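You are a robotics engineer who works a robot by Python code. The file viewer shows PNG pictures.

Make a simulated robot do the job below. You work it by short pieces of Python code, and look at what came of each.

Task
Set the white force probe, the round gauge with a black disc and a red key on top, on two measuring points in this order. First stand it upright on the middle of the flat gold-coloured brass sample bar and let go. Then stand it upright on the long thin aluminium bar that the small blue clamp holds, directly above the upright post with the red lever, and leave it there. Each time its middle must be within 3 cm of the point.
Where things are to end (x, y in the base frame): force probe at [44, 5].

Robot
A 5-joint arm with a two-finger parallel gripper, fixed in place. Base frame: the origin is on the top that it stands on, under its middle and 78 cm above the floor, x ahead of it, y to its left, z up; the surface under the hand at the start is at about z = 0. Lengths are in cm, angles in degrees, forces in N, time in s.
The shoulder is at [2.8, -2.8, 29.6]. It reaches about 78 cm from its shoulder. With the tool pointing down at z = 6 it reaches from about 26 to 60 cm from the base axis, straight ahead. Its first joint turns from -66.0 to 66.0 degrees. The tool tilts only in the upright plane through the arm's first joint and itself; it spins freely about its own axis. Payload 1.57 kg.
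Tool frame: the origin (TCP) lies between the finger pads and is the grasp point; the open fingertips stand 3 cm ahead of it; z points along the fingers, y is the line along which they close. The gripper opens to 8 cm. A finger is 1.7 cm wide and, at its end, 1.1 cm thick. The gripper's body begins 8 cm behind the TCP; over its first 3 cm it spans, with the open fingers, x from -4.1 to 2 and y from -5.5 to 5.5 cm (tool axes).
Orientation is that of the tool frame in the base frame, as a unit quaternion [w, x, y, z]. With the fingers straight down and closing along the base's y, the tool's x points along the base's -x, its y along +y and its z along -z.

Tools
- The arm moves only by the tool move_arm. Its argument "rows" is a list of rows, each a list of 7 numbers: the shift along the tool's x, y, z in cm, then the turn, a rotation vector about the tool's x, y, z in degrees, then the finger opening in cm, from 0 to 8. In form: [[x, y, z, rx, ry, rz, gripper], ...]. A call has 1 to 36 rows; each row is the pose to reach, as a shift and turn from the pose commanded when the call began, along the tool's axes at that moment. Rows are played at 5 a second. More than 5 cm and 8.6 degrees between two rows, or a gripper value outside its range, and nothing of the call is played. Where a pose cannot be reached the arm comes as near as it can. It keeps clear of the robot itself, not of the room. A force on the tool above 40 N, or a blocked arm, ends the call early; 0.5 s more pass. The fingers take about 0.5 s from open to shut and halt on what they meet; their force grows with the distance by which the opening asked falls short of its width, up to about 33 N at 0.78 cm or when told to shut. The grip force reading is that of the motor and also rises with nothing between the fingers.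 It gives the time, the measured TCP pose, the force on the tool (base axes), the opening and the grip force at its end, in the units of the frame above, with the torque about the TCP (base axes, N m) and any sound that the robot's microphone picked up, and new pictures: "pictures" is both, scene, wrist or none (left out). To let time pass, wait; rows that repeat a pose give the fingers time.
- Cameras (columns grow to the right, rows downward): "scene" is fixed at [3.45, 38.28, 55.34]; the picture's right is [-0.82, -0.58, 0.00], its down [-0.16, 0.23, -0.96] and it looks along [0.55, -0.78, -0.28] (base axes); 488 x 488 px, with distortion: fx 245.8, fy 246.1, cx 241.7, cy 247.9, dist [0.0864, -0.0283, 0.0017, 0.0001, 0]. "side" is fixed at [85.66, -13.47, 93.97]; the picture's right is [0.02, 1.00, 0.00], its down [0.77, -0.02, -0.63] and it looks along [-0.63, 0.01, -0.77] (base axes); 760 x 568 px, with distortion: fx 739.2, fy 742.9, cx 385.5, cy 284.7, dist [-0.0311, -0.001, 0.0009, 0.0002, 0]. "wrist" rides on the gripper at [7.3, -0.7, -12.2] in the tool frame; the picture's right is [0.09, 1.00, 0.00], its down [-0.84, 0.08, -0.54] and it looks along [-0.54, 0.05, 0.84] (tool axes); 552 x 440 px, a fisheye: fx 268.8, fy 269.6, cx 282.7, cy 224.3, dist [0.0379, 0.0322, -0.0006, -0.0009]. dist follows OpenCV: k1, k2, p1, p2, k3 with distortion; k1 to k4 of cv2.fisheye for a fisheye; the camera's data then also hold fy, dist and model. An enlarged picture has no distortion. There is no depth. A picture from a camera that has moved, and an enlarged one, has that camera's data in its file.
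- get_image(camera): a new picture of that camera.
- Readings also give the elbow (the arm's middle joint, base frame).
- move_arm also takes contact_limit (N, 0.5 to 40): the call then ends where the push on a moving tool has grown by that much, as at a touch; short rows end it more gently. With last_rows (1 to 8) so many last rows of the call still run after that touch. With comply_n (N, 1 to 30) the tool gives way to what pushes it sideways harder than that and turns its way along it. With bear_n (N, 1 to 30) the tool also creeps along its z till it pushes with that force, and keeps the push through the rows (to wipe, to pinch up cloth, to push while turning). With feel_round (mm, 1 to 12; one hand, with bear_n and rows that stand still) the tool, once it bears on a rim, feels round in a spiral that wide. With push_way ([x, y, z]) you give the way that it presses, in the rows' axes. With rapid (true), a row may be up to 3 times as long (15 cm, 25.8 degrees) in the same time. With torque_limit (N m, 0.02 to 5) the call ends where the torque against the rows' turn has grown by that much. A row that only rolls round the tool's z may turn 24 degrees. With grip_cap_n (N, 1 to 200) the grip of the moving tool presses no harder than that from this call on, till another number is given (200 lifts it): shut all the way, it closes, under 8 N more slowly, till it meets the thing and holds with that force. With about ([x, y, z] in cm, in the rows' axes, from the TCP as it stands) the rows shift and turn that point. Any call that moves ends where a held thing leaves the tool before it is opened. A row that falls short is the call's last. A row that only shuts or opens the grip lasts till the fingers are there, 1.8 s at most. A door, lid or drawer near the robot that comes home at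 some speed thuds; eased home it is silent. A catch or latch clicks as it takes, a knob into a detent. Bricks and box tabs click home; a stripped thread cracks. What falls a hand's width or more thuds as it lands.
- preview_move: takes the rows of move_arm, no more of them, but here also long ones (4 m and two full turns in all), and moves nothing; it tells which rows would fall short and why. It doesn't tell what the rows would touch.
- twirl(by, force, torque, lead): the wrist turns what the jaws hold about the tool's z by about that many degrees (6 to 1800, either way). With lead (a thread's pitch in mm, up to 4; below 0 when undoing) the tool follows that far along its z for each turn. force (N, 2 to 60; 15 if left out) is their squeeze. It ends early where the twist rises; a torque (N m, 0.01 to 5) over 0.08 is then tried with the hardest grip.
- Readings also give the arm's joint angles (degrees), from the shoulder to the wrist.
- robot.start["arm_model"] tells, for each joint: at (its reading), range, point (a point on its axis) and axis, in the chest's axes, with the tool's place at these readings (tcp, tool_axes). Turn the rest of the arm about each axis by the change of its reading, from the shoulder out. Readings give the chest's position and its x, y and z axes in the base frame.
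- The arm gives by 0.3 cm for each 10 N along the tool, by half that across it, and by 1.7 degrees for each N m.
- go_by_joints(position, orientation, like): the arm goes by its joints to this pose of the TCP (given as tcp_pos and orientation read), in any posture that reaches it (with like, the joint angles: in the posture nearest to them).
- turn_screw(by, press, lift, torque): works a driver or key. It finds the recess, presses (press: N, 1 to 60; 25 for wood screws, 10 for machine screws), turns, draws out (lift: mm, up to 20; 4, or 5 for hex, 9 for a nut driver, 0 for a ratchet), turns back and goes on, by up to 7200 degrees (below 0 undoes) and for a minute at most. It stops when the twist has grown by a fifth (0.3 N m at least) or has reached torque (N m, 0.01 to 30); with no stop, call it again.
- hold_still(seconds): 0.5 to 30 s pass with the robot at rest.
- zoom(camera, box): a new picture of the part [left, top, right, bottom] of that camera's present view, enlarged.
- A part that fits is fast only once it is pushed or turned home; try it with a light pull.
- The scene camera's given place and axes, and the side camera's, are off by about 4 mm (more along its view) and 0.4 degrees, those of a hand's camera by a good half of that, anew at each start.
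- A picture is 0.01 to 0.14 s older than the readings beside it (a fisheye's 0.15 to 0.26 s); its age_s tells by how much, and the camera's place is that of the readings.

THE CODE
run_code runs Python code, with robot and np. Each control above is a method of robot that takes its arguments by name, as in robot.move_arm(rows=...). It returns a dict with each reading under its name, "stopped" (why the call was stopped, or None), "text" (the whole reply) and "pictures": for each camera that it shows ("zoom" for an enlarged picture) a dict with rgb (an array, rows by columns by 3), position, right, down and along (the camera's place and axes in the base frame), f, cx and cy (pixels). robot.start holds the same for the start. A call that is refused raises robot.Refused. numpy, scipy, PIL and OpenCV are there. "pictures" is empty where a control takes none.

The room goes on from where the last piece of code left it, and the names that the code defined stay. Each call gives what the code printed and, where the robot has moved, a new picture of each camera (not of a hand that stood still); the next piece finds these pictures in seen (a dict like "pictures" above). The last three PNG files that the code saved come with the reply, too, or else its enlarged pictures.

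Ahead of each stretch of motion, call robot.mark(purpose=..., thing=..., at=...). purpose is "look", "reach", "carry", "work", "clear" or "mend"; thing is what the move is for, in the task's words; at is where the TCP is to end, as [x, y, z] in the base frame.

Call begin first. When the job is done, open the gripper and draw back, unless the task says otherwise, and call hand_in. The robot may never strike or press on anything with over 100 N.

Request:
begin()

```text
The code runs in /workdir/runs/start0.
t: 0.0
tcp_pos: [24.31, -24.1, 47.34]
orientation: [0.001, 0.0, 1.0, -0.001]
wrist_force: [0.4, 0.4, 0.4]
moment: [-0.01, 0.02, -0.01]
grip_width: 7.99
finger_force: 0.1
joint angles: [44.6, 1.3, 0.0, 66.7, 0.0, 112.0, -44.6]
elbow: [5.15, -4.91, 55.25]
chest position: [-0.08, 0.07, 29.66]
chest axes: [[1.0, 0.0004, 0.0], [-0.0004, 1.0, 0.0], [0.0, 0.0, 1.0]]
at 0 s; pictures: scene, wrist, side
```

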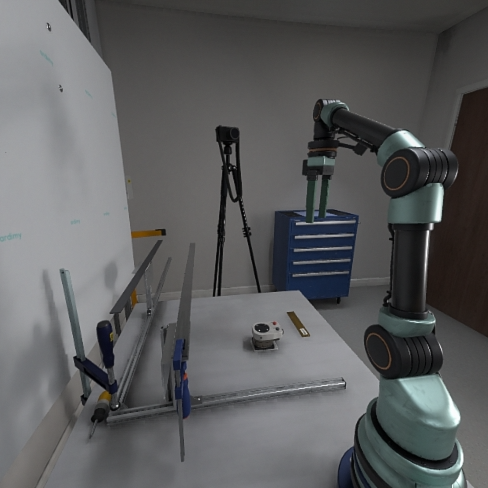

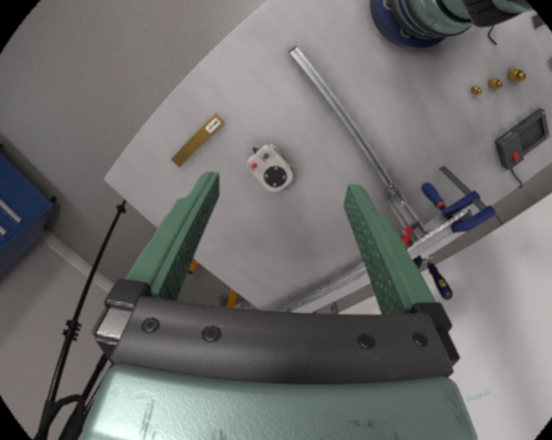

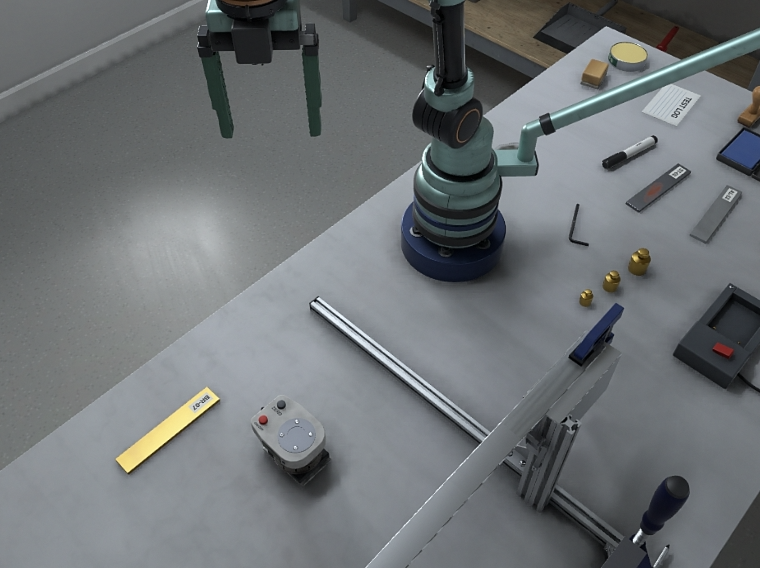

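```python
import numpy as np, cv2
from PIL import Image
print(robot.start.keys())
print(robot.start['arm_model'])
for k,v in robot.start['pictures'].items():
    print(k,{a:b for a,b in v.items() if a!='rgb'})
Z={}
def zm(name,cam,box):
    r=robot.zoom(camera=cam,box=box)
    p=r['pictures']['zoom']; Z[name]=p
    Image.fromarray(p['rgb']).save(name+'.png')
    print(name,p['rgb'].shape,{a:b for a,b in p.items() if a!='rgb'})
    return p
zm('s_probe','side',[230,375,350,495])
zm('c_probe','scene',[235,295,315,375])
zm('s_rig','side',[440,290,700,550])
```

```text
dict_keys(['stopped', 'text', 't', 'tcp_pos', 'orientation', 'wrist_force', 'moment', 'grip_width', 'finger_force', 'joint angles', 'elbow', 'chest position', 'chest axes', 'pictures', 'arm_model'])
{'at': [44.57, 1.3, 0.0, 66.72, 0.0, 111.96, -44.57], 'range': [[-64.0, 64.0], [-84.0, 118.0], [0.0, 0.0], [2.0, 147.0], [0.0, 0.0], [-107.0, 124.0], [-172.0, 172.0]], 'point': [[0.0, 0.0, -10.6], [2.85, -2.81, 0.0], [2.97, -2.93, 7.73], [4.96, -4.89, 25.7], [10.72, -10.56, 31.53], [24.31, -23.94, 39.23], [24.31, -23.94, 33.23]], 'axis': [[0.0, 0.0, -1.0], [0.7017, 0.7124, 0.0], [0.0, 0.0, 0.0], [0.7017, 0.7124, 0.0], [0.0, 0.0, 0.0], [0.7017, 0.7124, 0.0], [0.0002, -0.0002, -1.0]], 'slides': [False, False, False, False, False, False, False], 'tcp': [24.31, -23.95, 17.73], 'tool_axes': [[-1.0, -0.0001, -0.0002], [-0.0001, 1.0, -0.0002], [0.0002, -0.0002, -1.0]]}
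scene {'position': array([ 3.45, 38.28, 55.34]), 'right': array([-0.8163, -0.5776,  0.    ]), 'down': array([-0.162 ,  0.2289, -0.9599]), 'along': array([ 0.5544, -0.7836, -0.2804]), 'f': 245.8, 'cx': 241.7, 'cy': 247.9, 'fy': 246.1, 'dist': array([ 0.0864, -0.0283,  0.0017,  0.0001,  0.    ]), 'model': 'radial', 'age_s': 0.029}
wrist {'position': array([ 17.03, -24.83,  59.49]), 'right': array([-9.330e-02,  9.956e-01, -3.000e-04]), 'down': array([0.8365, 0.0786, 0.5423]), 'along': array([ 0.54  ,  0.0504, -0.8402]), 'f': 268.8, 'cx': 282.7, 'cy': 224.3, 'fy': 269.6, 'dist': array([ 0.0379,  0.0322, -0.0006, -0.0009]), 'model': 'fisheye', 'age_s': 0.222}
side {'position': array([ 85.66, -13.47,  93.97]), 'right': array([0.0232, 0.9997, 0.    ]), 'down': array([ 0.7744, -0.018 , -0.6324]), 'along': array([-0.6322,  0.0147, -0.7746]), 'f': 739.2, 'cx': 385.5, 'cy': 284.7, 'fy': 742.9, 'dist': array([-0.0311, -0.001 ,  0.0009,  0.0002,  0.    ]), 'model': 'radial', 'age_s': 0.036}
s_probe (568, 760, 3) {'position': array([ 85.66, -13.47,  93.97]), 'right': array([0.0232, 0.9997, 0.    ]), 'down': array([ 0.7744, -0.018 , -0.6324]), 'along': array([-0.6322,  0.0147, -0.7746]), 'f': 3500.7, 'cx': 833.4, 'cy': -425.7, 'age_s': 0.036}
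c_probe (488, 488, 3) {'position': array([ 3.45, 38.28, 55.34]), 'right': array([-0.8163, -0.5776,  0.    ]), 'down': array([-0.162 ,  0.2289, -0.9599]), 'along': array([ 0.5544, -0.7836, -0.2804]), 'f': 1514.6, 'cx': 41.2, 'cy': -281.8, 'age_s': 0.029}
s_rig (568, 760, 3) {'position': array([ 85.66, -13.47,  93.97]), 'right': array([0.0232, 0.9997, 0.    ]), 'down': array([ 0.7744, -0.018 , -0.6324]), 'along': array([-0.6322,  0.0147, -0.7746]), 'f': 1610.1, 'cx': -25.1, 'cy': -11.4, 'age_s': 0.036}
at 0 s; pictures: s_probe.png, c_probe.png, s_rig.png
```

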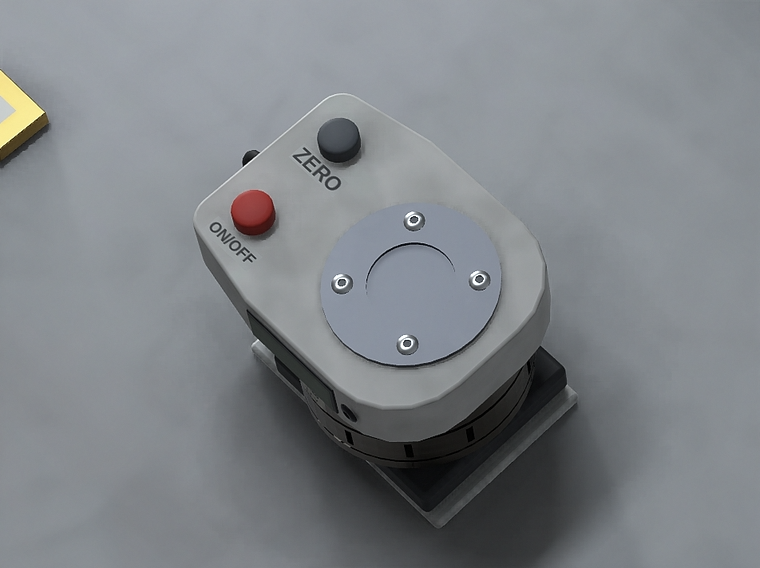

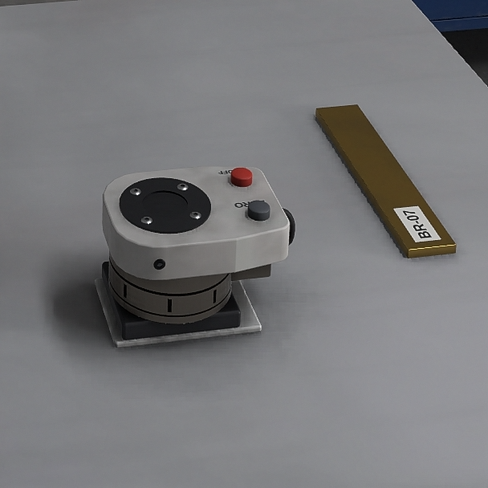

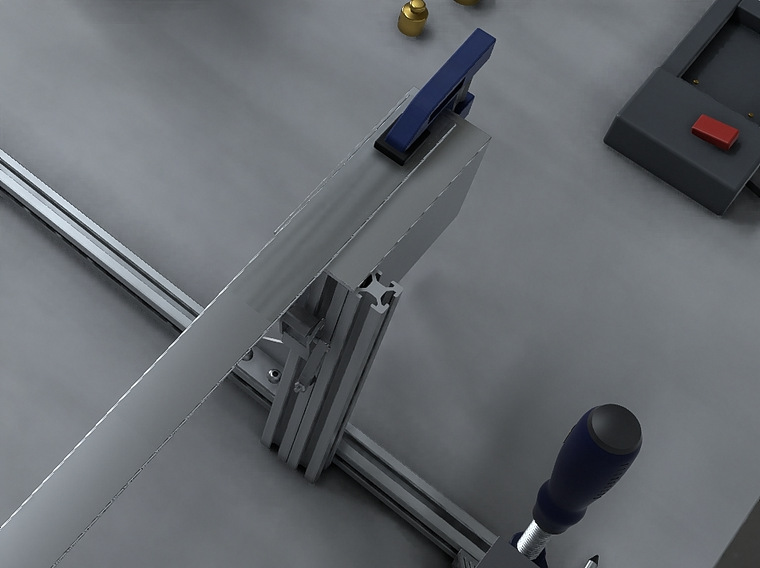

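```python
zm('c_rig','scene',[110,290,260,440])
zm('w_rig','wrist',[350,150,520,310])
zm('w_probe','wrist',[160,95,320,215])
```

```text
c_rig (488, 488, 3) {'position': array([ 3.45, 38.28, 55.34]), 'right': array([-0.8163, -0.5776,  0.    ]), 'down': array([-0.162 ,  0.2289, -0.9599]), 'along': array([ 0.5544, -0.7836, -0.2804]), 'f': 816.8, 'cx': 427.2, 'cy': -129.6, 'age_s': 0.029}
w_rig (552, 552, 3) {'position': array([ 17.03, -24.83,  59.49]), 'right': array([-9.330e-02,  9.956e-01, -3.000e-04]), 'down': array([0.8365, 0.0786, 0.5423]), 'along': array([ 0.54  ,  0.0504, -0.8402]), 'f': 603.2, 'cx': -154.0, 'cy': 258.0, 'age_s': 0.222}
w_probe (552, 552, 3) {'position': array([ 17.03, -24.83,  59.49]), 'right': array([-9.330e-02,  9.956e-01, -3.000e-04]), 'down': array([0.8365, 0.0786, 0.5423]), 'along': array([ 0.54  ,  0.0504, -0.8402]), 'f': 822.0, 'cx': 428.9, 'cy': 515.4, 'age_s': 0.222}
at 0 s; pictures: c_rig.png, w_rig.png, w_probe.png
```

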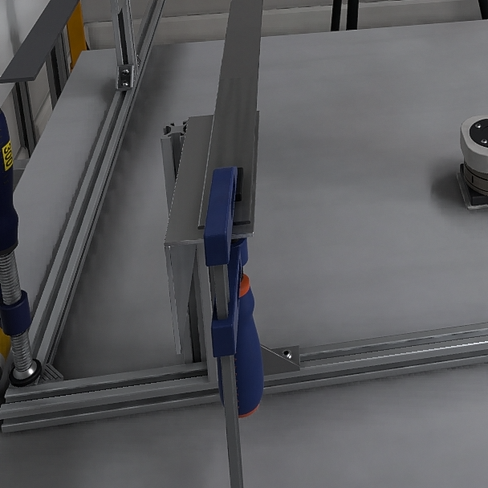

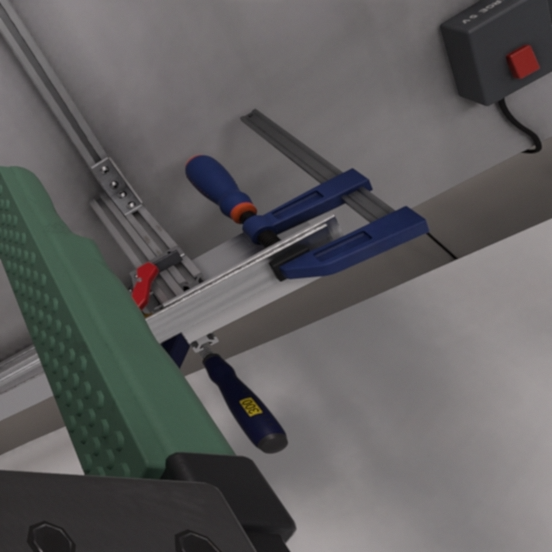

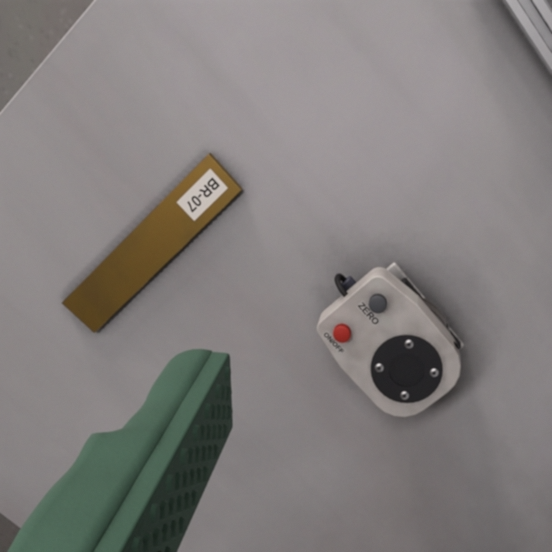

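```python
def ray(p,u,v):
    if 'dist' in p and p.get('dist') is not None:
        K=np.array([[p['f'],0,p['cx']],[0,p.get('fy',p['f']),p['cy']],[0,0,1]])
        pt=np.array([[[u,v]]],float)
        if p['model']=='fisheye': x,y=cv2.fisheye.undistortPoints(pt,K,np.array(p['dist'],float))[0,0]
        else: x,y=cv2.undistortPoints(pt,K,np.array(p['dist'],float))[0,0]
    else:
        x=(u-p['cx'])/p['f']; y=(v-p['cy'])/p['f']
    d=x*np.array(p['right'])+y*np.array(p['down'])+np.array(p['along'])
    return np.array(p['position'],float), d/np.linalg.norm(d)
def tri(*obs):
    A=np.zeros((3,3));b=np.zeros(3);rs=[]
    for n,u,v in obs:
        o,d=ray(Z[n] if isinstance(n,str) else n,u,v);M=np.eye(3)-np.outer(d,d);A+=M;b+=M@o;rs.append((o,M))
    P=np.linalg.solve(A,b)
    return P.round(2),[round(float(np.linalg.norm(M@(P-o))),2) for o,M in rs]
def onz(n,u,v,z):
    o,d=ray(Z[n] if isinstance(n,str) else n,u,v);return (o+d*(z-o[2])/d[2]).round(2)
def proj(n,P):
    p=Z[n] if isinstance(n,str) else n
    q=np.array(P,float)-p['position']; c=np.array([q@p['right'],q@p['down'],q@p['along']])
    if p.get('dist') is not None:
        K=np.array([[p['f'],0,p['cx']],[0,p.get('fy',p['f']),p['cy']],[0,0,1]])
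        if p['model']=='fisheye': return cv2.fisheye.projectPoints(c.reshape(1,1,3),np.zeros(3),np.zeros(3),K,np.array(p['dist'],float))[0].ravel()
        return cv2.projectPoints(c.reshape(1,1,3),np.zeros(3),np.zeros(3),K,np.array(p['dist'],float))[0].ravel()
    return np.array([p['cx']+p['f']*c[0]/c[2],p['cy']+p['f']*c[1]/c[2]])
print('red',tri(('s_probe',253,209),('c_probe',241,173),('w_probe',342,333)))
print('zero',tri(('s_probe',339,136),('c_probe',259,206),('w_probe',378,303)))
print('disc',tri(('s_probe',411,283),('c_probe',165,203),('w_probe',407,370)))
for nm,o in dict(a=(('s_probe',414,220),('c_probe',197,215),('w_probe',409,344)),b=(('s_probe',479,280),('c_probe',146,220),('w_probe',434,373)),c=(('s_probe',407,344),('c_probe',136,191),('w_probe',404,395)),d=(('s_probe',341,283),('c_probe',184,186),('w_probe',379,368))).items(): print(nm,tri(*o))
zm('s_brass','side',[105,370,235,490])
zm('c_rig2','scene',[140,230,220,370])
zm('s_rig2','side',[340,400,560,568])
```

```text
red (array([ 37.1 , -28.7 ,   7.04]), [0.17, 0.15, 0.19])
zero (array([ 34.82, -26.44,   7.06]), [0.17, 0.14, 0.17])
disc (array([ 39.37, -24.19,   6.76]), [0.15, 0.11, 0.14])
a (array([ 37.43, -24.21,   6.79]), [0.15, 0.09, 0.1])
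b (array([ 39.39, -22.3 ,   6.78]), [0.12, 0.09, 0.14])
c (array([ 41.24, -24.22,   6.78]), [0.16, 0.11, 0.15])
d (array([ 39.34, -26.12,   6.81]), [0.15, 0.1, 0.1])
s_brass (568, 760, 3) {'position': array([ 85.66, -13.47,  93.97]), 'right': array([0.0232, 0.9997, 0.    ]), 'down': array([ 0.7744, -0.018 , -0.6324]), 'along': array([-0.6322,  0.0147, -0.7746]), 'f': 3486.3, 'cx': 1401.3, 'cy': -400.7, 'age_s': 0.036}
c_rig2 (488, 488, 3) {'position': array([ 3.45, 38.28, 55.34]), 'right': array([-0.8163, -0.5776,  0.    ]), 'down': array([-0.162 ,  0.2289, -0.9599]), 'along': array([ 0.5544, -0.7836, -0.2804]), 'f': 874.5, 'cx': 460.1, 'cy': 63.5, 'age_s': 0.029}
s_rig2 (568, 760, 3) {'position': array([ 85.66, -13.47,  93.97]), 'right': array([0.0232, 0.9997, 0.    ]), 'down': array([ 0.7744, -0.018 , -0.6324]), 'along': array([-0.6322,  0.0147, -0.7746]), 'f': 2492.9, 'cx': 161.2, 'cy': -387.1, 'age_s': 0.036}
at 0 s; pictures: s_brass.png, c_rig2.png, s_rig2.png
```

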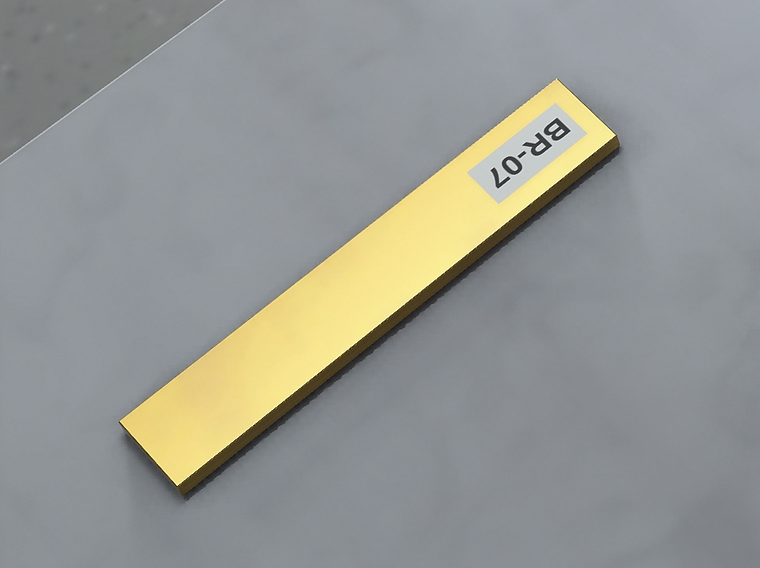

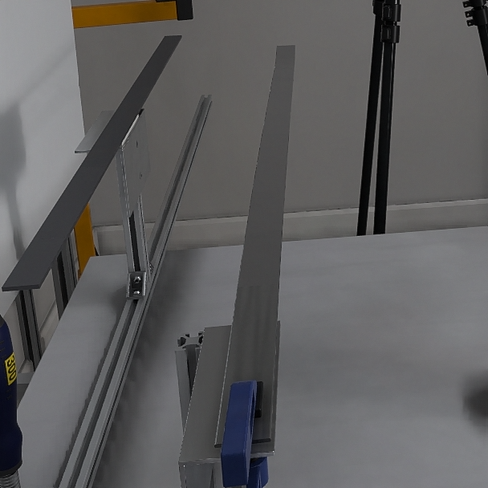

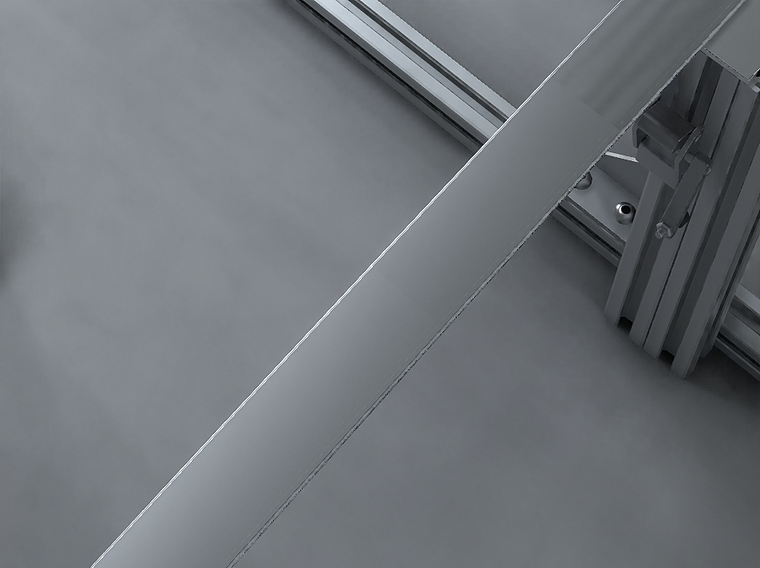

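```python
B=[tri(('s_brass',556,79),('c_probe',456,246),('w_probe',211,153)),
tri(('s_brass',619,136),('c_probe',408,250),('w_probe',243,190)),
tri(('s_brass',178,487),('c_probe',316,108),('w_probe',97,332)),
tri(('s_brass',120,422),('c_probe',358,105),('w_probe',63,302))]
for b in B: print(b)
print(np.mean([b[0] for b in B],0))
print('foot',tri(('s_probe',578,396),('c_probe',116,343)), tri(('s_probe',438,524),('c_probe',95,280)),tri(('c_probe',261,326),('w_probe',394,262)), onz('s_probe',251,347,0.3))
print('dark',tri(('s_probe',566,371),('c_probe',122,323)),onz('s_probe',428,500,1.3),onz('c_probe',240,311,1.3))
zm('c_rig3','scene',[150,315,210,375])
zm('w_rig3','wrist',[380,190,480,270])
zm('s_rig3','side',[510,330,640,450])
```

```text
(array([ 27.87, -38.47,   0.46]), [0.11, 0.11, 0.14])
(array([ 30.  , -36.33,   0.55]), [0.15, 0.12, 0.11])
(array([ 41.22, -47.57,   0.52]), [0.17, 0.2, 0.19])
(array([ 39.11, -49.73,   0.45]), [0.19, 0.18, 0.14])
[ 34.55  -43.025   0.495]
foot (array([ 39.78, -19.87,   0.45]), [0.09, 0.09]) (array([ 43.62, -23.71,   0.43]), [0.06, 0.06]) (array([ 33.94, -25.75,   0.38]), [0.12, 0.12]) [ 38.   -29.41   0.3 ]
dark (array([ 39.58, -20.14,   1.63]), [0.08, 0.08]) [ 43.34 -23.88   1.3 ] [ 35.07 -25.13   1.3 ]
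c_rig3 (488, 488, 3) {'position': array([ 3.45, 38.28, 55.34]), 'right': array([-0.8163, -0.5776,  0.    ]), 'down': array([-0.162 ,  0.2289, -0.9599]), 'along': array([ 0.5544, -0.7836, -0.2804]), 'f': 2028.1, 'cx': 743.5, 'cy': -539.0, 'age_s': 0.029}
w_rig3 (552, 552, 3) {'position': array([ 17.03, -24.83,  59.49]), 'right': array([-9.330e-02,  9.956e-01, -3.000e-04]), 'down': array([0.8365, 0.0786, 0.5423]), 'along': array([ 0.54  ,  0.0504, -0.8402]), 'f': 1107.5, 'cx': -417.4, 'cy': 247.6, 'age_s': 0.222}
s_rig3 (568, 760, 3) {'position': array([ 85.66, -13.47,  93.97]), 'right': array([0.0232, 0.9997, 0.    ]), 'down': array([ 0.7744, -0.018 , -0.6324]), 'along': array([-0.6322,  0.0147, -0.7746]), 'f': 3498.3, 'cx': -519.9, 'cy': -213.3, 'age_s': 0.036}
at 0 s; pictures: c_rig3.png, w_rig3.png, s_rig3.png
```

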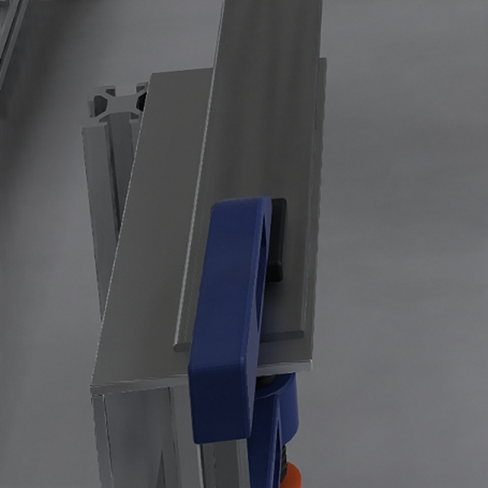

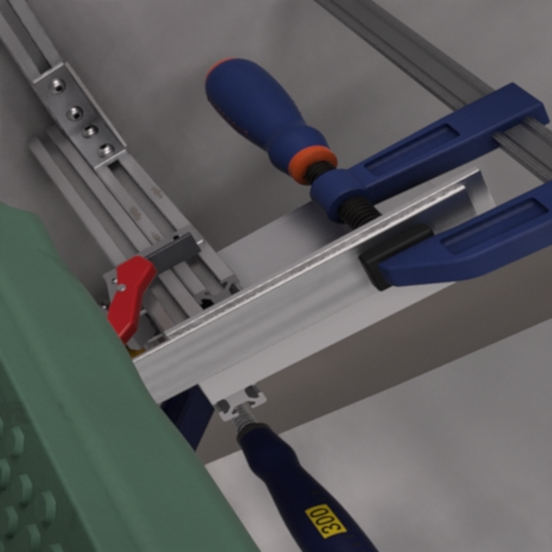

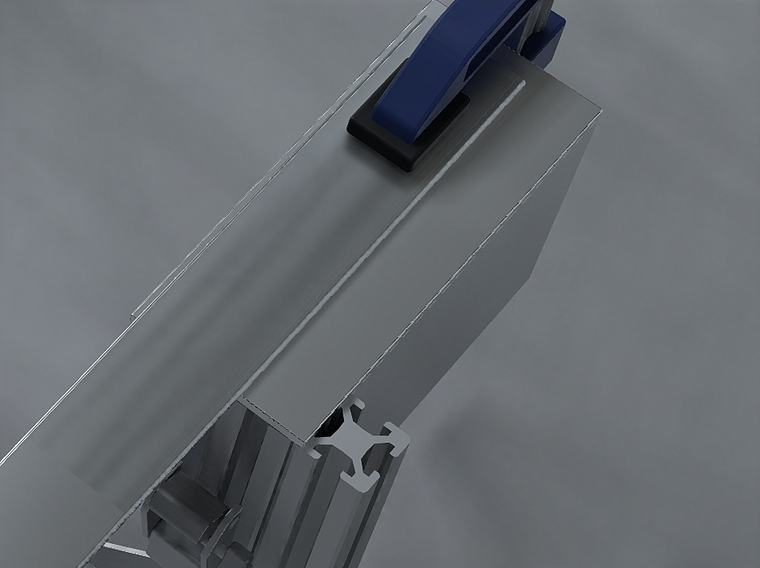

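```python
print('angle corner near-outer',tri(('s_rig3',602,111),('c_rig3',91,387)))
print('angle corner far-outer',tri(('s_rig3',305,442),('c_rig3',151,73),))
print('angle corner far-inner',tri(('s_rig3',131,316),('c_rig3',326,58)))
print('angle corner near-inner',tri(('s_rig',415,88),('c_rig3',312,362),('w_rig3',479,172)))
print('post top',tri(('s_rig3',355,441),('c_rig3',118,104),('w_rig3',240,402)))
print('bar end outer',tri(('s_rig3',524,81),('c_rig3',175,345)))
print('bar end inner',tri(('s_rig3',424,16),('c_rig3',303,331),('w_rig3',463,187)))
print('pad',tri(('s_rig3',349,121),('c_rig3',285,200),('w_rig3',362,257)))
for z in (22,23,24,25):
    print(z,onz('s_rig2',92,567,z),onz('s_rig2',228,567,z),onz('s_rig2',622,0,z),onz('s_rig2',740,5,z),onz('c_rig2',277,46,z),onz('c_rig2',295,45,z))
```

```text
angle corner near-outer (array([37.91, 15.37, 22.  ]), [0.03, 0.03])
angle corner far-outer (array([46.88,  6.42, 22.06]), [0.0, 0.0])
angle corner far-inner (array([43.42,  2.9 , 21.99]), [0.0, 0.0])
angle corner near-inner (array([34.51, 11.83, 21.86]), [0.13, 0.02, 0.12])
post top (array([46.79,  7.6 , 21.7 ]), [0.12, 0.08, 0.15])
bar end outer (array([37.16, 13.54, 22.26]), [0.04, 0.04])
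bar end inner (array([35.13, 11.38, 22.11]), [0.13, 0.1, 0.16])
pad (array([38.52,  8.73, 22.56]), [0.15, 0.21, 0.28])
22 [ 61.84 -14.88  22.  ] [ 61.93 -11.02  22.  ] [43.8   2.75 22.  ] [44.08  6.62 22.  ] [ 96.45 -46.89  22.  ] [ 94.71 -48.81  22.  ]
23 [ 62.17 -14.86  23.  ] [ 62.26 -11.05  23.  ] [44.38  2.52 23.  ] [44.66  6.34 23.  ] [ 93.66 -44.34  23.  ] [ 91.97 -46.2   23.  ]
24 [ 62.5  -14.84  24.  ] [ 62.59 -11.09  24.  ] [44.96  2.3  24.  ] [45.23  6.06 24.  ] [ 90.87 -41.78  24.  ] [ 89.24 -43.58  24.  ]
25 [ 62.83 -14.82  25.  ] [ 62.92 -11.12  25.  ] [45.54  2.07 25.  ] [45.81  5.78 25.  ] [ 88.08 -39.23  25.  ] [ 86.5  -40.97  25.  ]
at 0 s; pictures: none, as the robot has not moved
```

```python
ea=np.array([1,1,0])/2**.5; eb=np.array([1,-1,0])/2**.5
def rect(n,z,C,half=7,ppc=50):
    p=Z[n] if isinstance(n,str) else n
    N=int(2*half*ppc)
    g=(np.arange(N)-N/2)/ppc
    Bq,Aq=np.meshgrid(g,g)
    P=np.array([C[0],C[1],z])+(-Bq[...,None])*eb+Aq[...,None]*ea   # right = -eb , down = +ea
    q=P-p['position']; c=np.stack([q@p['right'],q@p['down'],q@p['along']],-1)
    if p.get('dist') is not None:
        K=np.array([[p['f'],0,p['cx']],[0,p.get('fy',p['f']),p['cy']],[0,0,1]])
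        f=cv2.fisheye.projectPoints if p['model']=='fisheye' else cv2.projectPoints
        uv=f(c.reshape(-1,1,3),np.zeros(3),np.zeros(3),K,np.array(p['dist'],float))[0].reshape(N,N,2)
        u,v=uv[...,0],uv[...,1]
    else:
        u=p['cx']+p['f']*c[...,0]/c[...,2]; v=p['cy']+p['f']*c[...,1]/c[...,2]
    im=cv2.remap(p['rgb'],u.astype(np.float32),v.astype(np.float32),cv2.INTER_CUBIC)
    ov=im.copy()
    for k in range(-int(half),int(half)+1):
        t=int(N/2+k*ppc); col=(255,0,0) if k==0 else (0,255,255)
        cv2.line(ov,(t,0),(t,N),col,1);cv2.line(ov,(0,t),(N,t),col,1)
    return cv2.addWeighted(im,.7,ov,.3,0)
zm('w_probe2','wrist',[238,135,302,199])
C0=[39.35,-24.21]
Image.fromarray(np.hstack([rect(n,6.75,C0,half=6,ppc=45) for n in ('s_probe','w_probe2','c_probe')])).save('rect.png')
```

```text
w_probe2 (552, 552, 3) {'position': array([ 17.03, -24.83,  59.49]), 'right': array([-9.330e-02,  9.956e-01, -3.000e-04]), 'down': array([0.8365, 0.0786, 0.5423]), 'along': array([ 0.54  ,  0.0504, -0.8402]), 'f': 2059.2, 'cx': 377.3, 'cy': 728.2, 'age_s': 0.222}
at 0 s; pictures: w_probe2.png, rect.png
```

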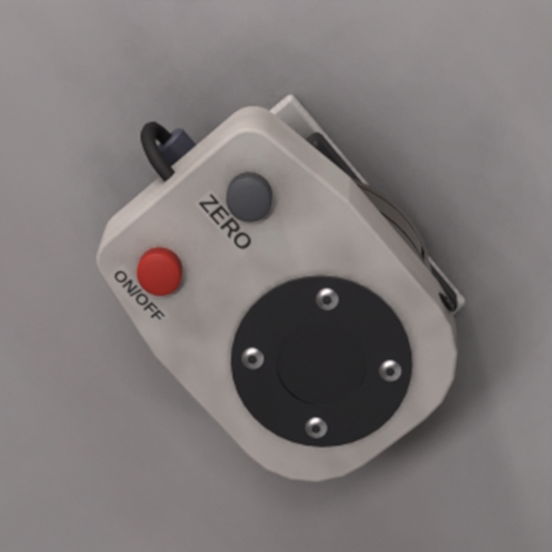

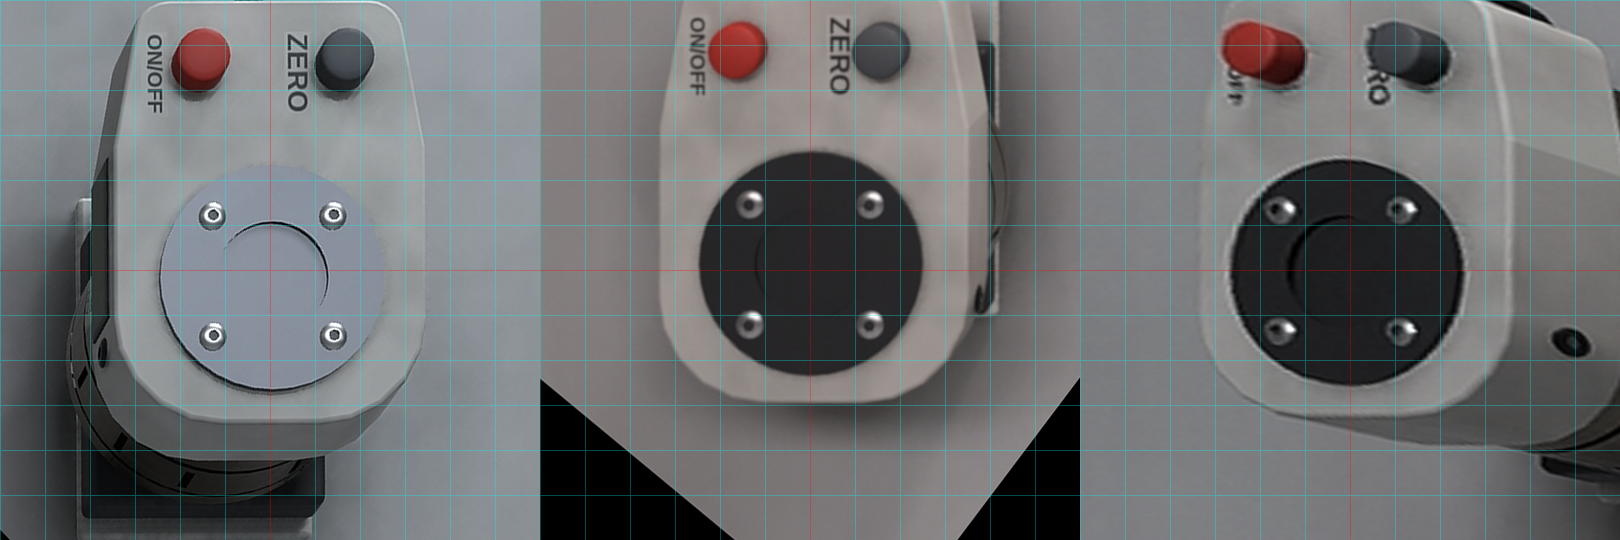

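```python
from scipy.spatial.transform import Rotation as Rot, Slerp
def Rq(q): return Rot.from_quat([q[1],q[2],q[3],q[0]])
Rdown=Rot.from_matrix(np.diag([-1.,1,-1]))
def Ryaw(a): return Rot.from_euler('z',a,degrees=True)*Rdown
last=robot.start
def mkrows(Ps,Rs,gs,p0=None,R0=None):
    p0=np.array(last['tcp_pos']) if p0 is None else p0
    R0=Rq(last['orientation']) if R0 is None else R0
    rows=[]
    for P,R,g in zip(Ps,Rs,gs):
        rows.append([*map(float,R0.inv().apply(np.array(P)-p0)),*map(float,(R0.inv()*R).as_rotvec(degrees=True)),float(g)])
    return rows
def ease(n):
    t=np.arange(1,n+1)/n; return 0.5-0.5*np.cos(np.pi*t)
def bez(ctrl,s):
    pts=[np.array(c,float) for c in ctrl]
    while len(pts)>1: pts=[(1-s)*a+s*b for a,b in zip(pts[:-1],pts[1:])]
    return pts[0]
def curve(ctrl,n):
    ss=np.linspace(0,1,400);P=np.array([bez(ctrl,s) for s in ss]);L=np.r_[0,np.cumsum(np.linalg.norm(np.diff(P,axis=0),axis=1))]
    return [bez(ctrl,np.interp(e*L[-1],L,ss)) for e in ease(n)]
def show(r):
    print(r['text'])
p0=np.array(last['tcp_pos']);R0=Rq(last['orientation'])
G=np.array([38.76,-24.80,13.0])
n=15
Ps=curve([p0,[G[0],G[1],32],G],n)
sl=Slerp([0,1],Rot.concatenate([R0,Ryaw(45)]))
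rows=mkrows(Ps,[sl(e) for e in ease(n)],[8]*n)
print(np.round(rows,2))
pv=robot.preview_move(rows=rows);print(pv['text'])
```

```text
[[-2.800e-01 -1.000e-02  3.100e-01 -0.000e+00  0.000e+00 -4.900e-01
   8.000e+00]
 [-1.110e+00 -5.000e-02  1.220e+00 -1.000e-02  0.000e+00 -1.950e+00
   8.000e+00]
 [-2.420e+00 -1.100e-01  2.730e+00 -1.000e-02  1.000e-02 -4.300e+00
   8.000e+00]
 [-4.090e+00 -1.900e-01  4.810e+00 -3.000e-02  1.000e-02 -7.440e+00
   8.000e+00]
 [-5.980e+00 -2.800e-01  7.430e+00 -4.000e-02  2.000e-02 -1.125e+01
   8.000e+00]
 [-7.930e+00 -3.600e-01  1.052e+01 -5.000e-02  2.000e-02 -1.555e+01
   8.000e+00]
 [-9.760e+00 -4.500e-01  1.396e+01 -7.000e-02  3.000e-02 -2.015e+01
   8.000e+00]
 [-1.135e+01 -5.200e-01  1.763e+01 -8.000e-02  4.000e-02 -2.485e+01
   8.000e+00]
 [-1.259e+01 -5.700e-01  2.133e+01 -1.000e-01  4.000e-02 -2.945e+01
   8.000e+00]
 [-1.345e+01 -6.000e-01  2.488e+01 -1.200e-01  5.000e-02 -3.375e+01
   8.000e+00]
 [-1.398e+01 -6.200e-01  2.806e+01 -1.300e-01  5.000e-02 -3.756e+01
   8.000e+00]
 [-1.425e+01 -6.300e-01  3.072e+01 -1.400e-01  6.000e-02 -4.070e+01
   8.000e+00]
 [-1.436e+01 -6.300e-01  3.272e+01 -1.500e-01  6.000e-02 -4.305e+01
   8.000e+00]
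 [-1.438e+01 -6.300e-01  3.395e+01 -1.500e-01  6.000e-02 -4.451e+01
   8.000e+00]
 [-1.438e+01 -6.300e-01  3.437e+01 -1.500e-01  6.000e-02 -4.500e+01
   8.000e+00]]
every row is in reach
at 0 s; pictures: scene, wrist, side
```

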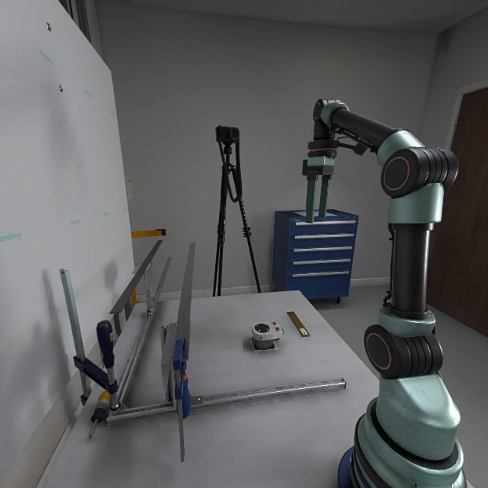

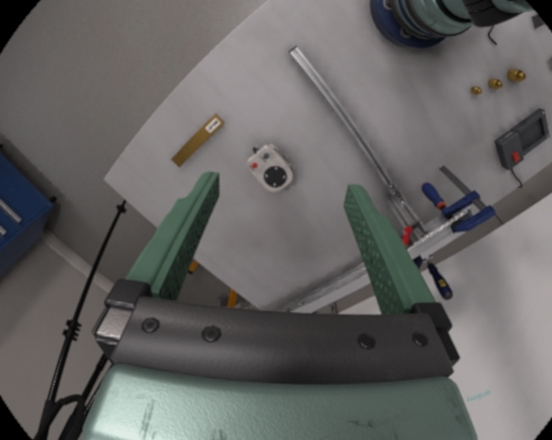

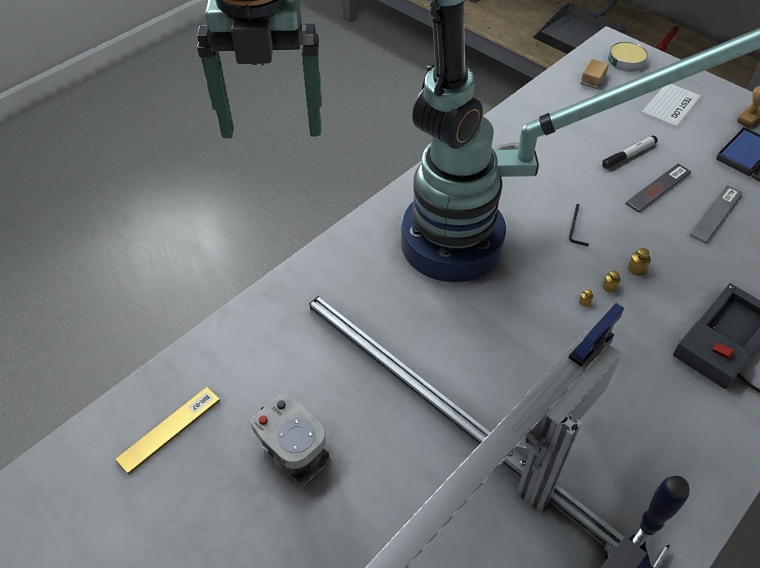

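```python
np.set_printoptions(suppress=True,precision=3)
robot.mark(purpose='reach',thing='white force probe',at=[38.76,-24.8,5.3])
last=robot.move_arm(rows=rows);show(last)
zm('w2','wrist',[180,90,390,300])
zm('s2','side',[200,300,400,500])
zm('c2','scene',[225,275,315,365])
```

```text
t: 3.4
tcp_pos: [38.63, -24.5, 12.89]
orientation: [0.0, -0.383, 0.924, 0.001]
wrist_force: [0.0, -0.3, 0.0]
moment: [-0.02, 0.0, -0.01]
grip_width: 7.99
finger_force: 0.1
joint angles: [32.4, 32.5, 0.0, 93.1, 0.0, 54.5, -77.5]
elbow: [16.74, -10.48, 50.39]
joints allow a turn about the tool's z of: [250.0, -90.0]
chest position: [-0.08, 0.07, 29.66]
chest axes: [[1.0, 0.0, 0.0], [0.0, 1.0, 0.0], [0.0, 0.0, 1.0]]
w2 (552, 552, 3) {'position': array([ 34.01, -30.27,  25.07]), 'right': array([-0.769,  0.639,  0.001]), 'down': array([0.538, 0.646, 0.541]), 'along': array([ 0.345,  0.417, -0.841]), 'f': 625.3, 'cx': 269.1, 'cy': 357.9, 'age_s': 0.205}
s2 (568, 760, 3) {'position': array([ 85.66, -13.47,  93.97]), 'right': array([0.023, 1.   , 0.   ]), 'down': array([ 0.774, -0.018, -0.632]), 'along': array([-0.632,  0.015, -0.775]), 'f': 2103.3, 'cx': 624.3, 'cy': -43.4, 'age_s': 0.053}
c2 (488, 488, 3) {'position': array([ 3.46, 38.28, 55.34]), 'right': array([-0.817, -0.577,  0.   ]), 'down': array([-0.162,  0.229, -0.96 ]), 'along': array([ 0.554, -0.784, -0.28 ]), 'f': 1342.6, 'cx': 91.1, 'cy': -142.2, 'age_s': 0.046}
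at 3 s; pictures: scene, wrist, side, w2.png, s2.png, c2.png
```

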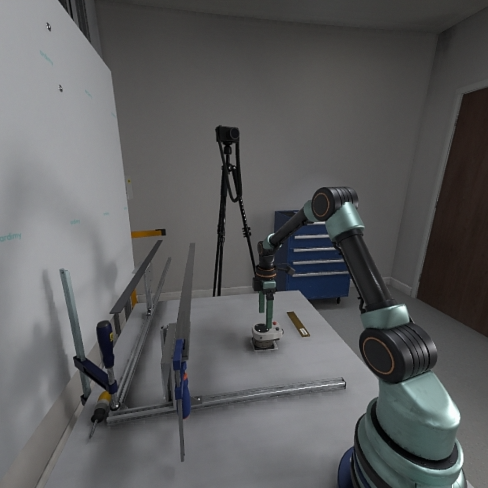

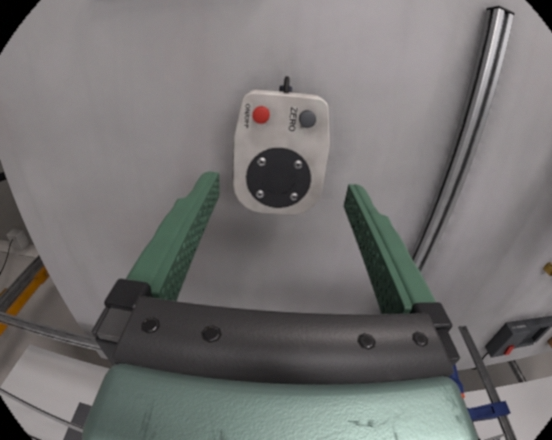

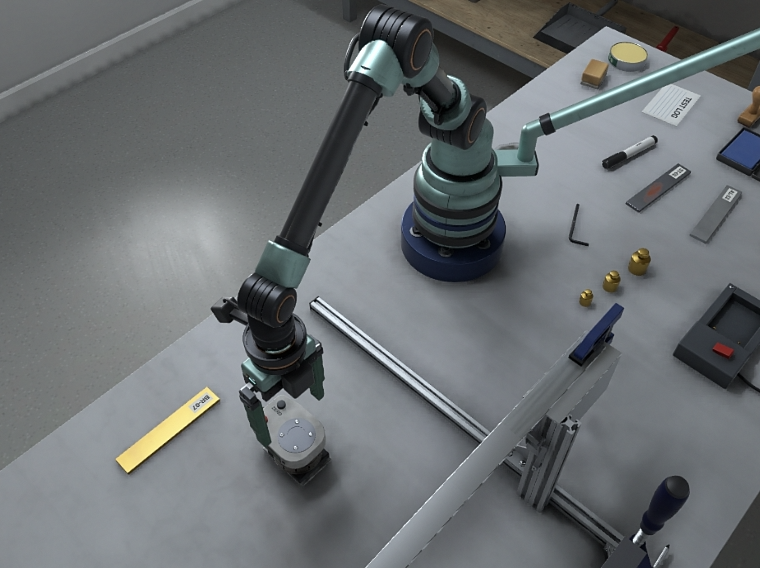

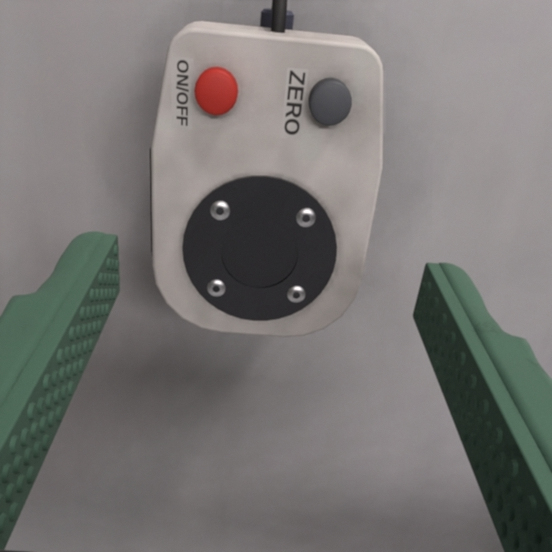

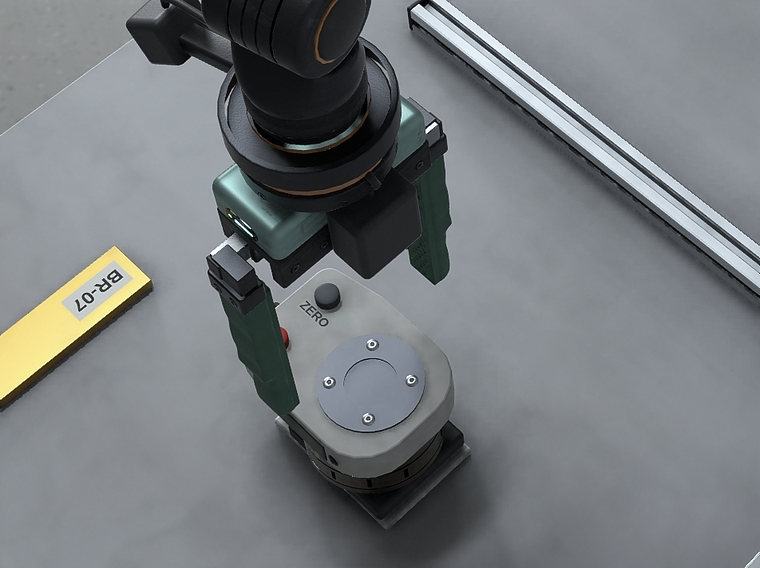

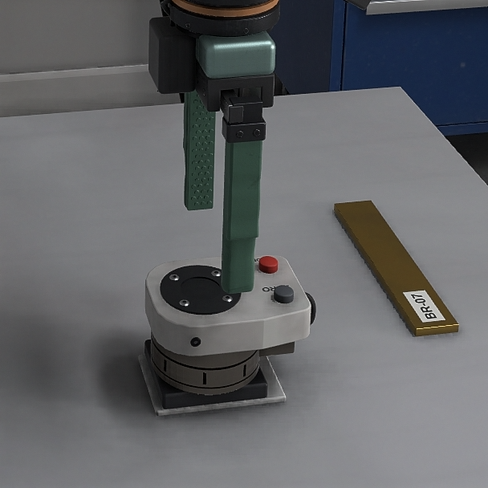

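```python
def ab(P): return np.array([P@ea,P@eb,P[2]]).round(2)
print('tcp',ab(np.array(last['tcp_pos'])))
for z in (9.9,):
    F=[onz('w2',u,v,z) for u,v in ((118,235),(119,288),(427,263),(413,316))]
    print([ab(f) for f in F],ab(np.mean(F,0)))
for z in (6.7,6.8,6.9):
    S=[onz('w2',u,v,z) for u,v in ((220,210),(306,217),(296,294),(216,288))]
    print([ab(f) for f in S],ab(np.mean(S,0)))
print('edges',[ab(onz('w2',u,v,6.6)) for u,v in ((152,148),(154,265),(382,168),(361,283))])
print('old disc',ab(np.array([39.35,-24.21,6.8])))
print('side fingers',[ab(onz('s2',u,v,9.9)) for u,v in ((299,404),(434,284),(412,263),(285,417))])
print('side disc',ab(onz('s2',370.5,381,6.8)))
print('scene fingers',[ab(onz('c2',u,v,9.9)) for u,v in ((187,210),(213,208),(222,293),(252,291))])
print('scene disc',ab(np.mean([onz('c2',u,v,6.8) for u,v in ((174,277),(217,273),(228,298),(184,303))],0)))
print(tri(('s2',299,404),('c2',187,210),('w2',119,288)),tri(('s2',370.5,381),('c2',200.7,287.6),('w2',259.5,253)))
```

```text
tcp [ 9.99 44.64 12.89]
[array([ 8.99, 48.74,  9.9 ]), array([10.5 , 48.77,  9.9 ]), array([ 9.03, 40.68,  9.9 ]), array([10.62, 40.7 ,  9.9 ])] [ 9.78 44.72  9.9 ]
[array([ 9.23, 46.32,  6.7 ]), array([ 9.21, 43.69,  6.7 ]), array([11.85, 43.7 ,  6.7 ]), array([11.87, 46.32,  6.7 ])] [10.54 45.01  6.7 ]
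[array([ 9.2 , 46.31,  6.8 ]), array([ 9.19, 43.71,  6.8 ]), array([11.8 , 43.71,  6.8 ]), array([11.82, 46.32,  6.8 ])] [10.5  45.01  6.8 ]
[array([ 9.16, 46.32,  6.9 ]), array([ 9.15, 43.71,  6.9 ]), array([11.75, 43.72,  6.9 ]), array([11.77, 46.31,  6.9 ])] [10.46 45.01  6.9 ]
edges [array([ 7.6 , 48.37,  6.6 ]), array([11.29, 48.34,  6.6 ]), array([ 7.57, 41.65,  6.6 ]), array([11.31, 41.63,  6.6 ])]
old disc [10.71 44.94  6.8 ]
side fingers [array([10.85, 48.69,  9.9 ]), array([10.72, 40.46,  9.9 ]), array([ 9.16, 40.4 ,  9.9 ]), array([10.88, 49.53,  9.9 ])]
side disc [10.85 44.87  6.8 ]
scene fingers [array([10.7 , 48.92,  9.9 ]), array([ 9.01, 48.88,  9.9 ]), array([10.84, 39.9 ,  9.9 ]), array([ 9.09, 39.8 ,  9.9 ])]
scene disc [10.7  45.07  6.8 ]
(array([ 42.05, -26.92,   9.86]), [0.15, 0.12, 0.16]) (array([ 39.35, -24.24,   6.73]), [0.17, 0.12, 0.17])
at 3 s; pictures: none, as the robot has not moved
```

```python
p0=np.array(last['tcp_pos'])
G=p0+0.28*eb-0.03*ea; G[2]=5.2
n=7
Ps=[]
for e in ease(n):
    P=p0+(G-p0)*min(1,e*3); P[2]=p0[2]+(G[2]-p0[2])*e; Ps.append(P)
R0=Rq(last['orientation'])
rows=mkrows(Ps,[R0]*n,[8]*n)
robot.mark(purpose='reach',thing='white force probe',at=G.round(2).tolist())
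last=robot.move_arm(rows=rows);show(last)
if last['stopped'] is None and np.linalg.norm(last['wrist_force'])<3:
    last=robot.move_arm(rows=[[0,0,0,0,0,0,5.6]],grip_cap_n=25);show(last)
zm('w3','wrist',[160,90,410,340])
zm('s3','side',[200,330,380,510])
zm('c3','scene',[225,285,315,375])
```

```text
t: 5.2
tcp_pos: [38.85, -24.71, 5.14]
orientation: [0.0, -0.383, 0.924, 0.001]
wrist_force: [0.7, -1.0, 0.2]
moment: [0.01, -0.04, 0.0]
grip_width: 7.99
finger_force: 0.1
joint angles: [32.6, 43.3, 0.0, 92.6, 0.0, 44.2, -77.7]
elbow: [19.63, -12.64, 46.62]
joints allow a turn about the tool's z of: [250.0, -90.0]
chest position: [-0.08, 0.07, 29.66]
chest axes: [[1.0, 0.0, 0.0], [0.0, 1.0, 0.0], [0.0, 0.0, 1.0]]
t: 6.2
tcp_pos: [38.8, -24.84, 5.22]
orientation: [0.0, -0.383, 0.924, 0.001]
wrist_force: [-0.1, -0.4, -0.2]
mean force: [-0.08, 0.18, 0.32]
moment: [-0.06, 0.06, -0.03]
grip_width: 6.97
finger_force: 23.9
joint angles: [32.6, 43.1, 0.0, 92.7, 0.0, 44.3, -77.7]
elbow: [19.75, -12.61, 46.77]
joints allow a turn about the tool's z of: [250.0, -90.0]
chest position: [-0.08, 0.07, 29.66]
chest axes: [[1.0, 0.0, 0.0], [0.0, 1.0, 0.0], [0.0, 0.0, 1.0]]
w3 (552, 552, 3) {'position': array([ 34.24, -30.67,  17.49]), 'right': array([-0.77 ,  0.638,  0.002]), 'down': array([0.537, 0.646, 0.542]), 'along': array([ 0.344,  0.418, -0.841]), 'f': 514.6, 'cx': 270.1, 'cy': 298.9, 'age_s': 0.201}
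s3 (568, 760, 3) {'position': array([ 85.66, -13.47,  93.97]), 'right': array([0.023, 1.   , 0.   ]), 'down': array([ 0.774, -0.018, -0.632]), 'along': array([-0.632,  0.015, -0.775]), 'f': 2334.4, 'cx': 682.9, 'cy': -142.4, 'age_s': 0.049}
c3 (488, 488, 3) {'position': array([ 3.46, 38.28, 55.34]), 'right': array([-0.817, -0.577,  0.   ]), 'down': array([-0.162,  0.229, -0.96 ]), 'along': array([ 0.554, -0.784, -0.28 ]), 'f': 1345.0, 'cx': 90.8, 'cy': -195.9, 'age_s': 0.042}
at 6 s; pictures: scene, wrist, side, w3.png, s3.png, c3.png
```

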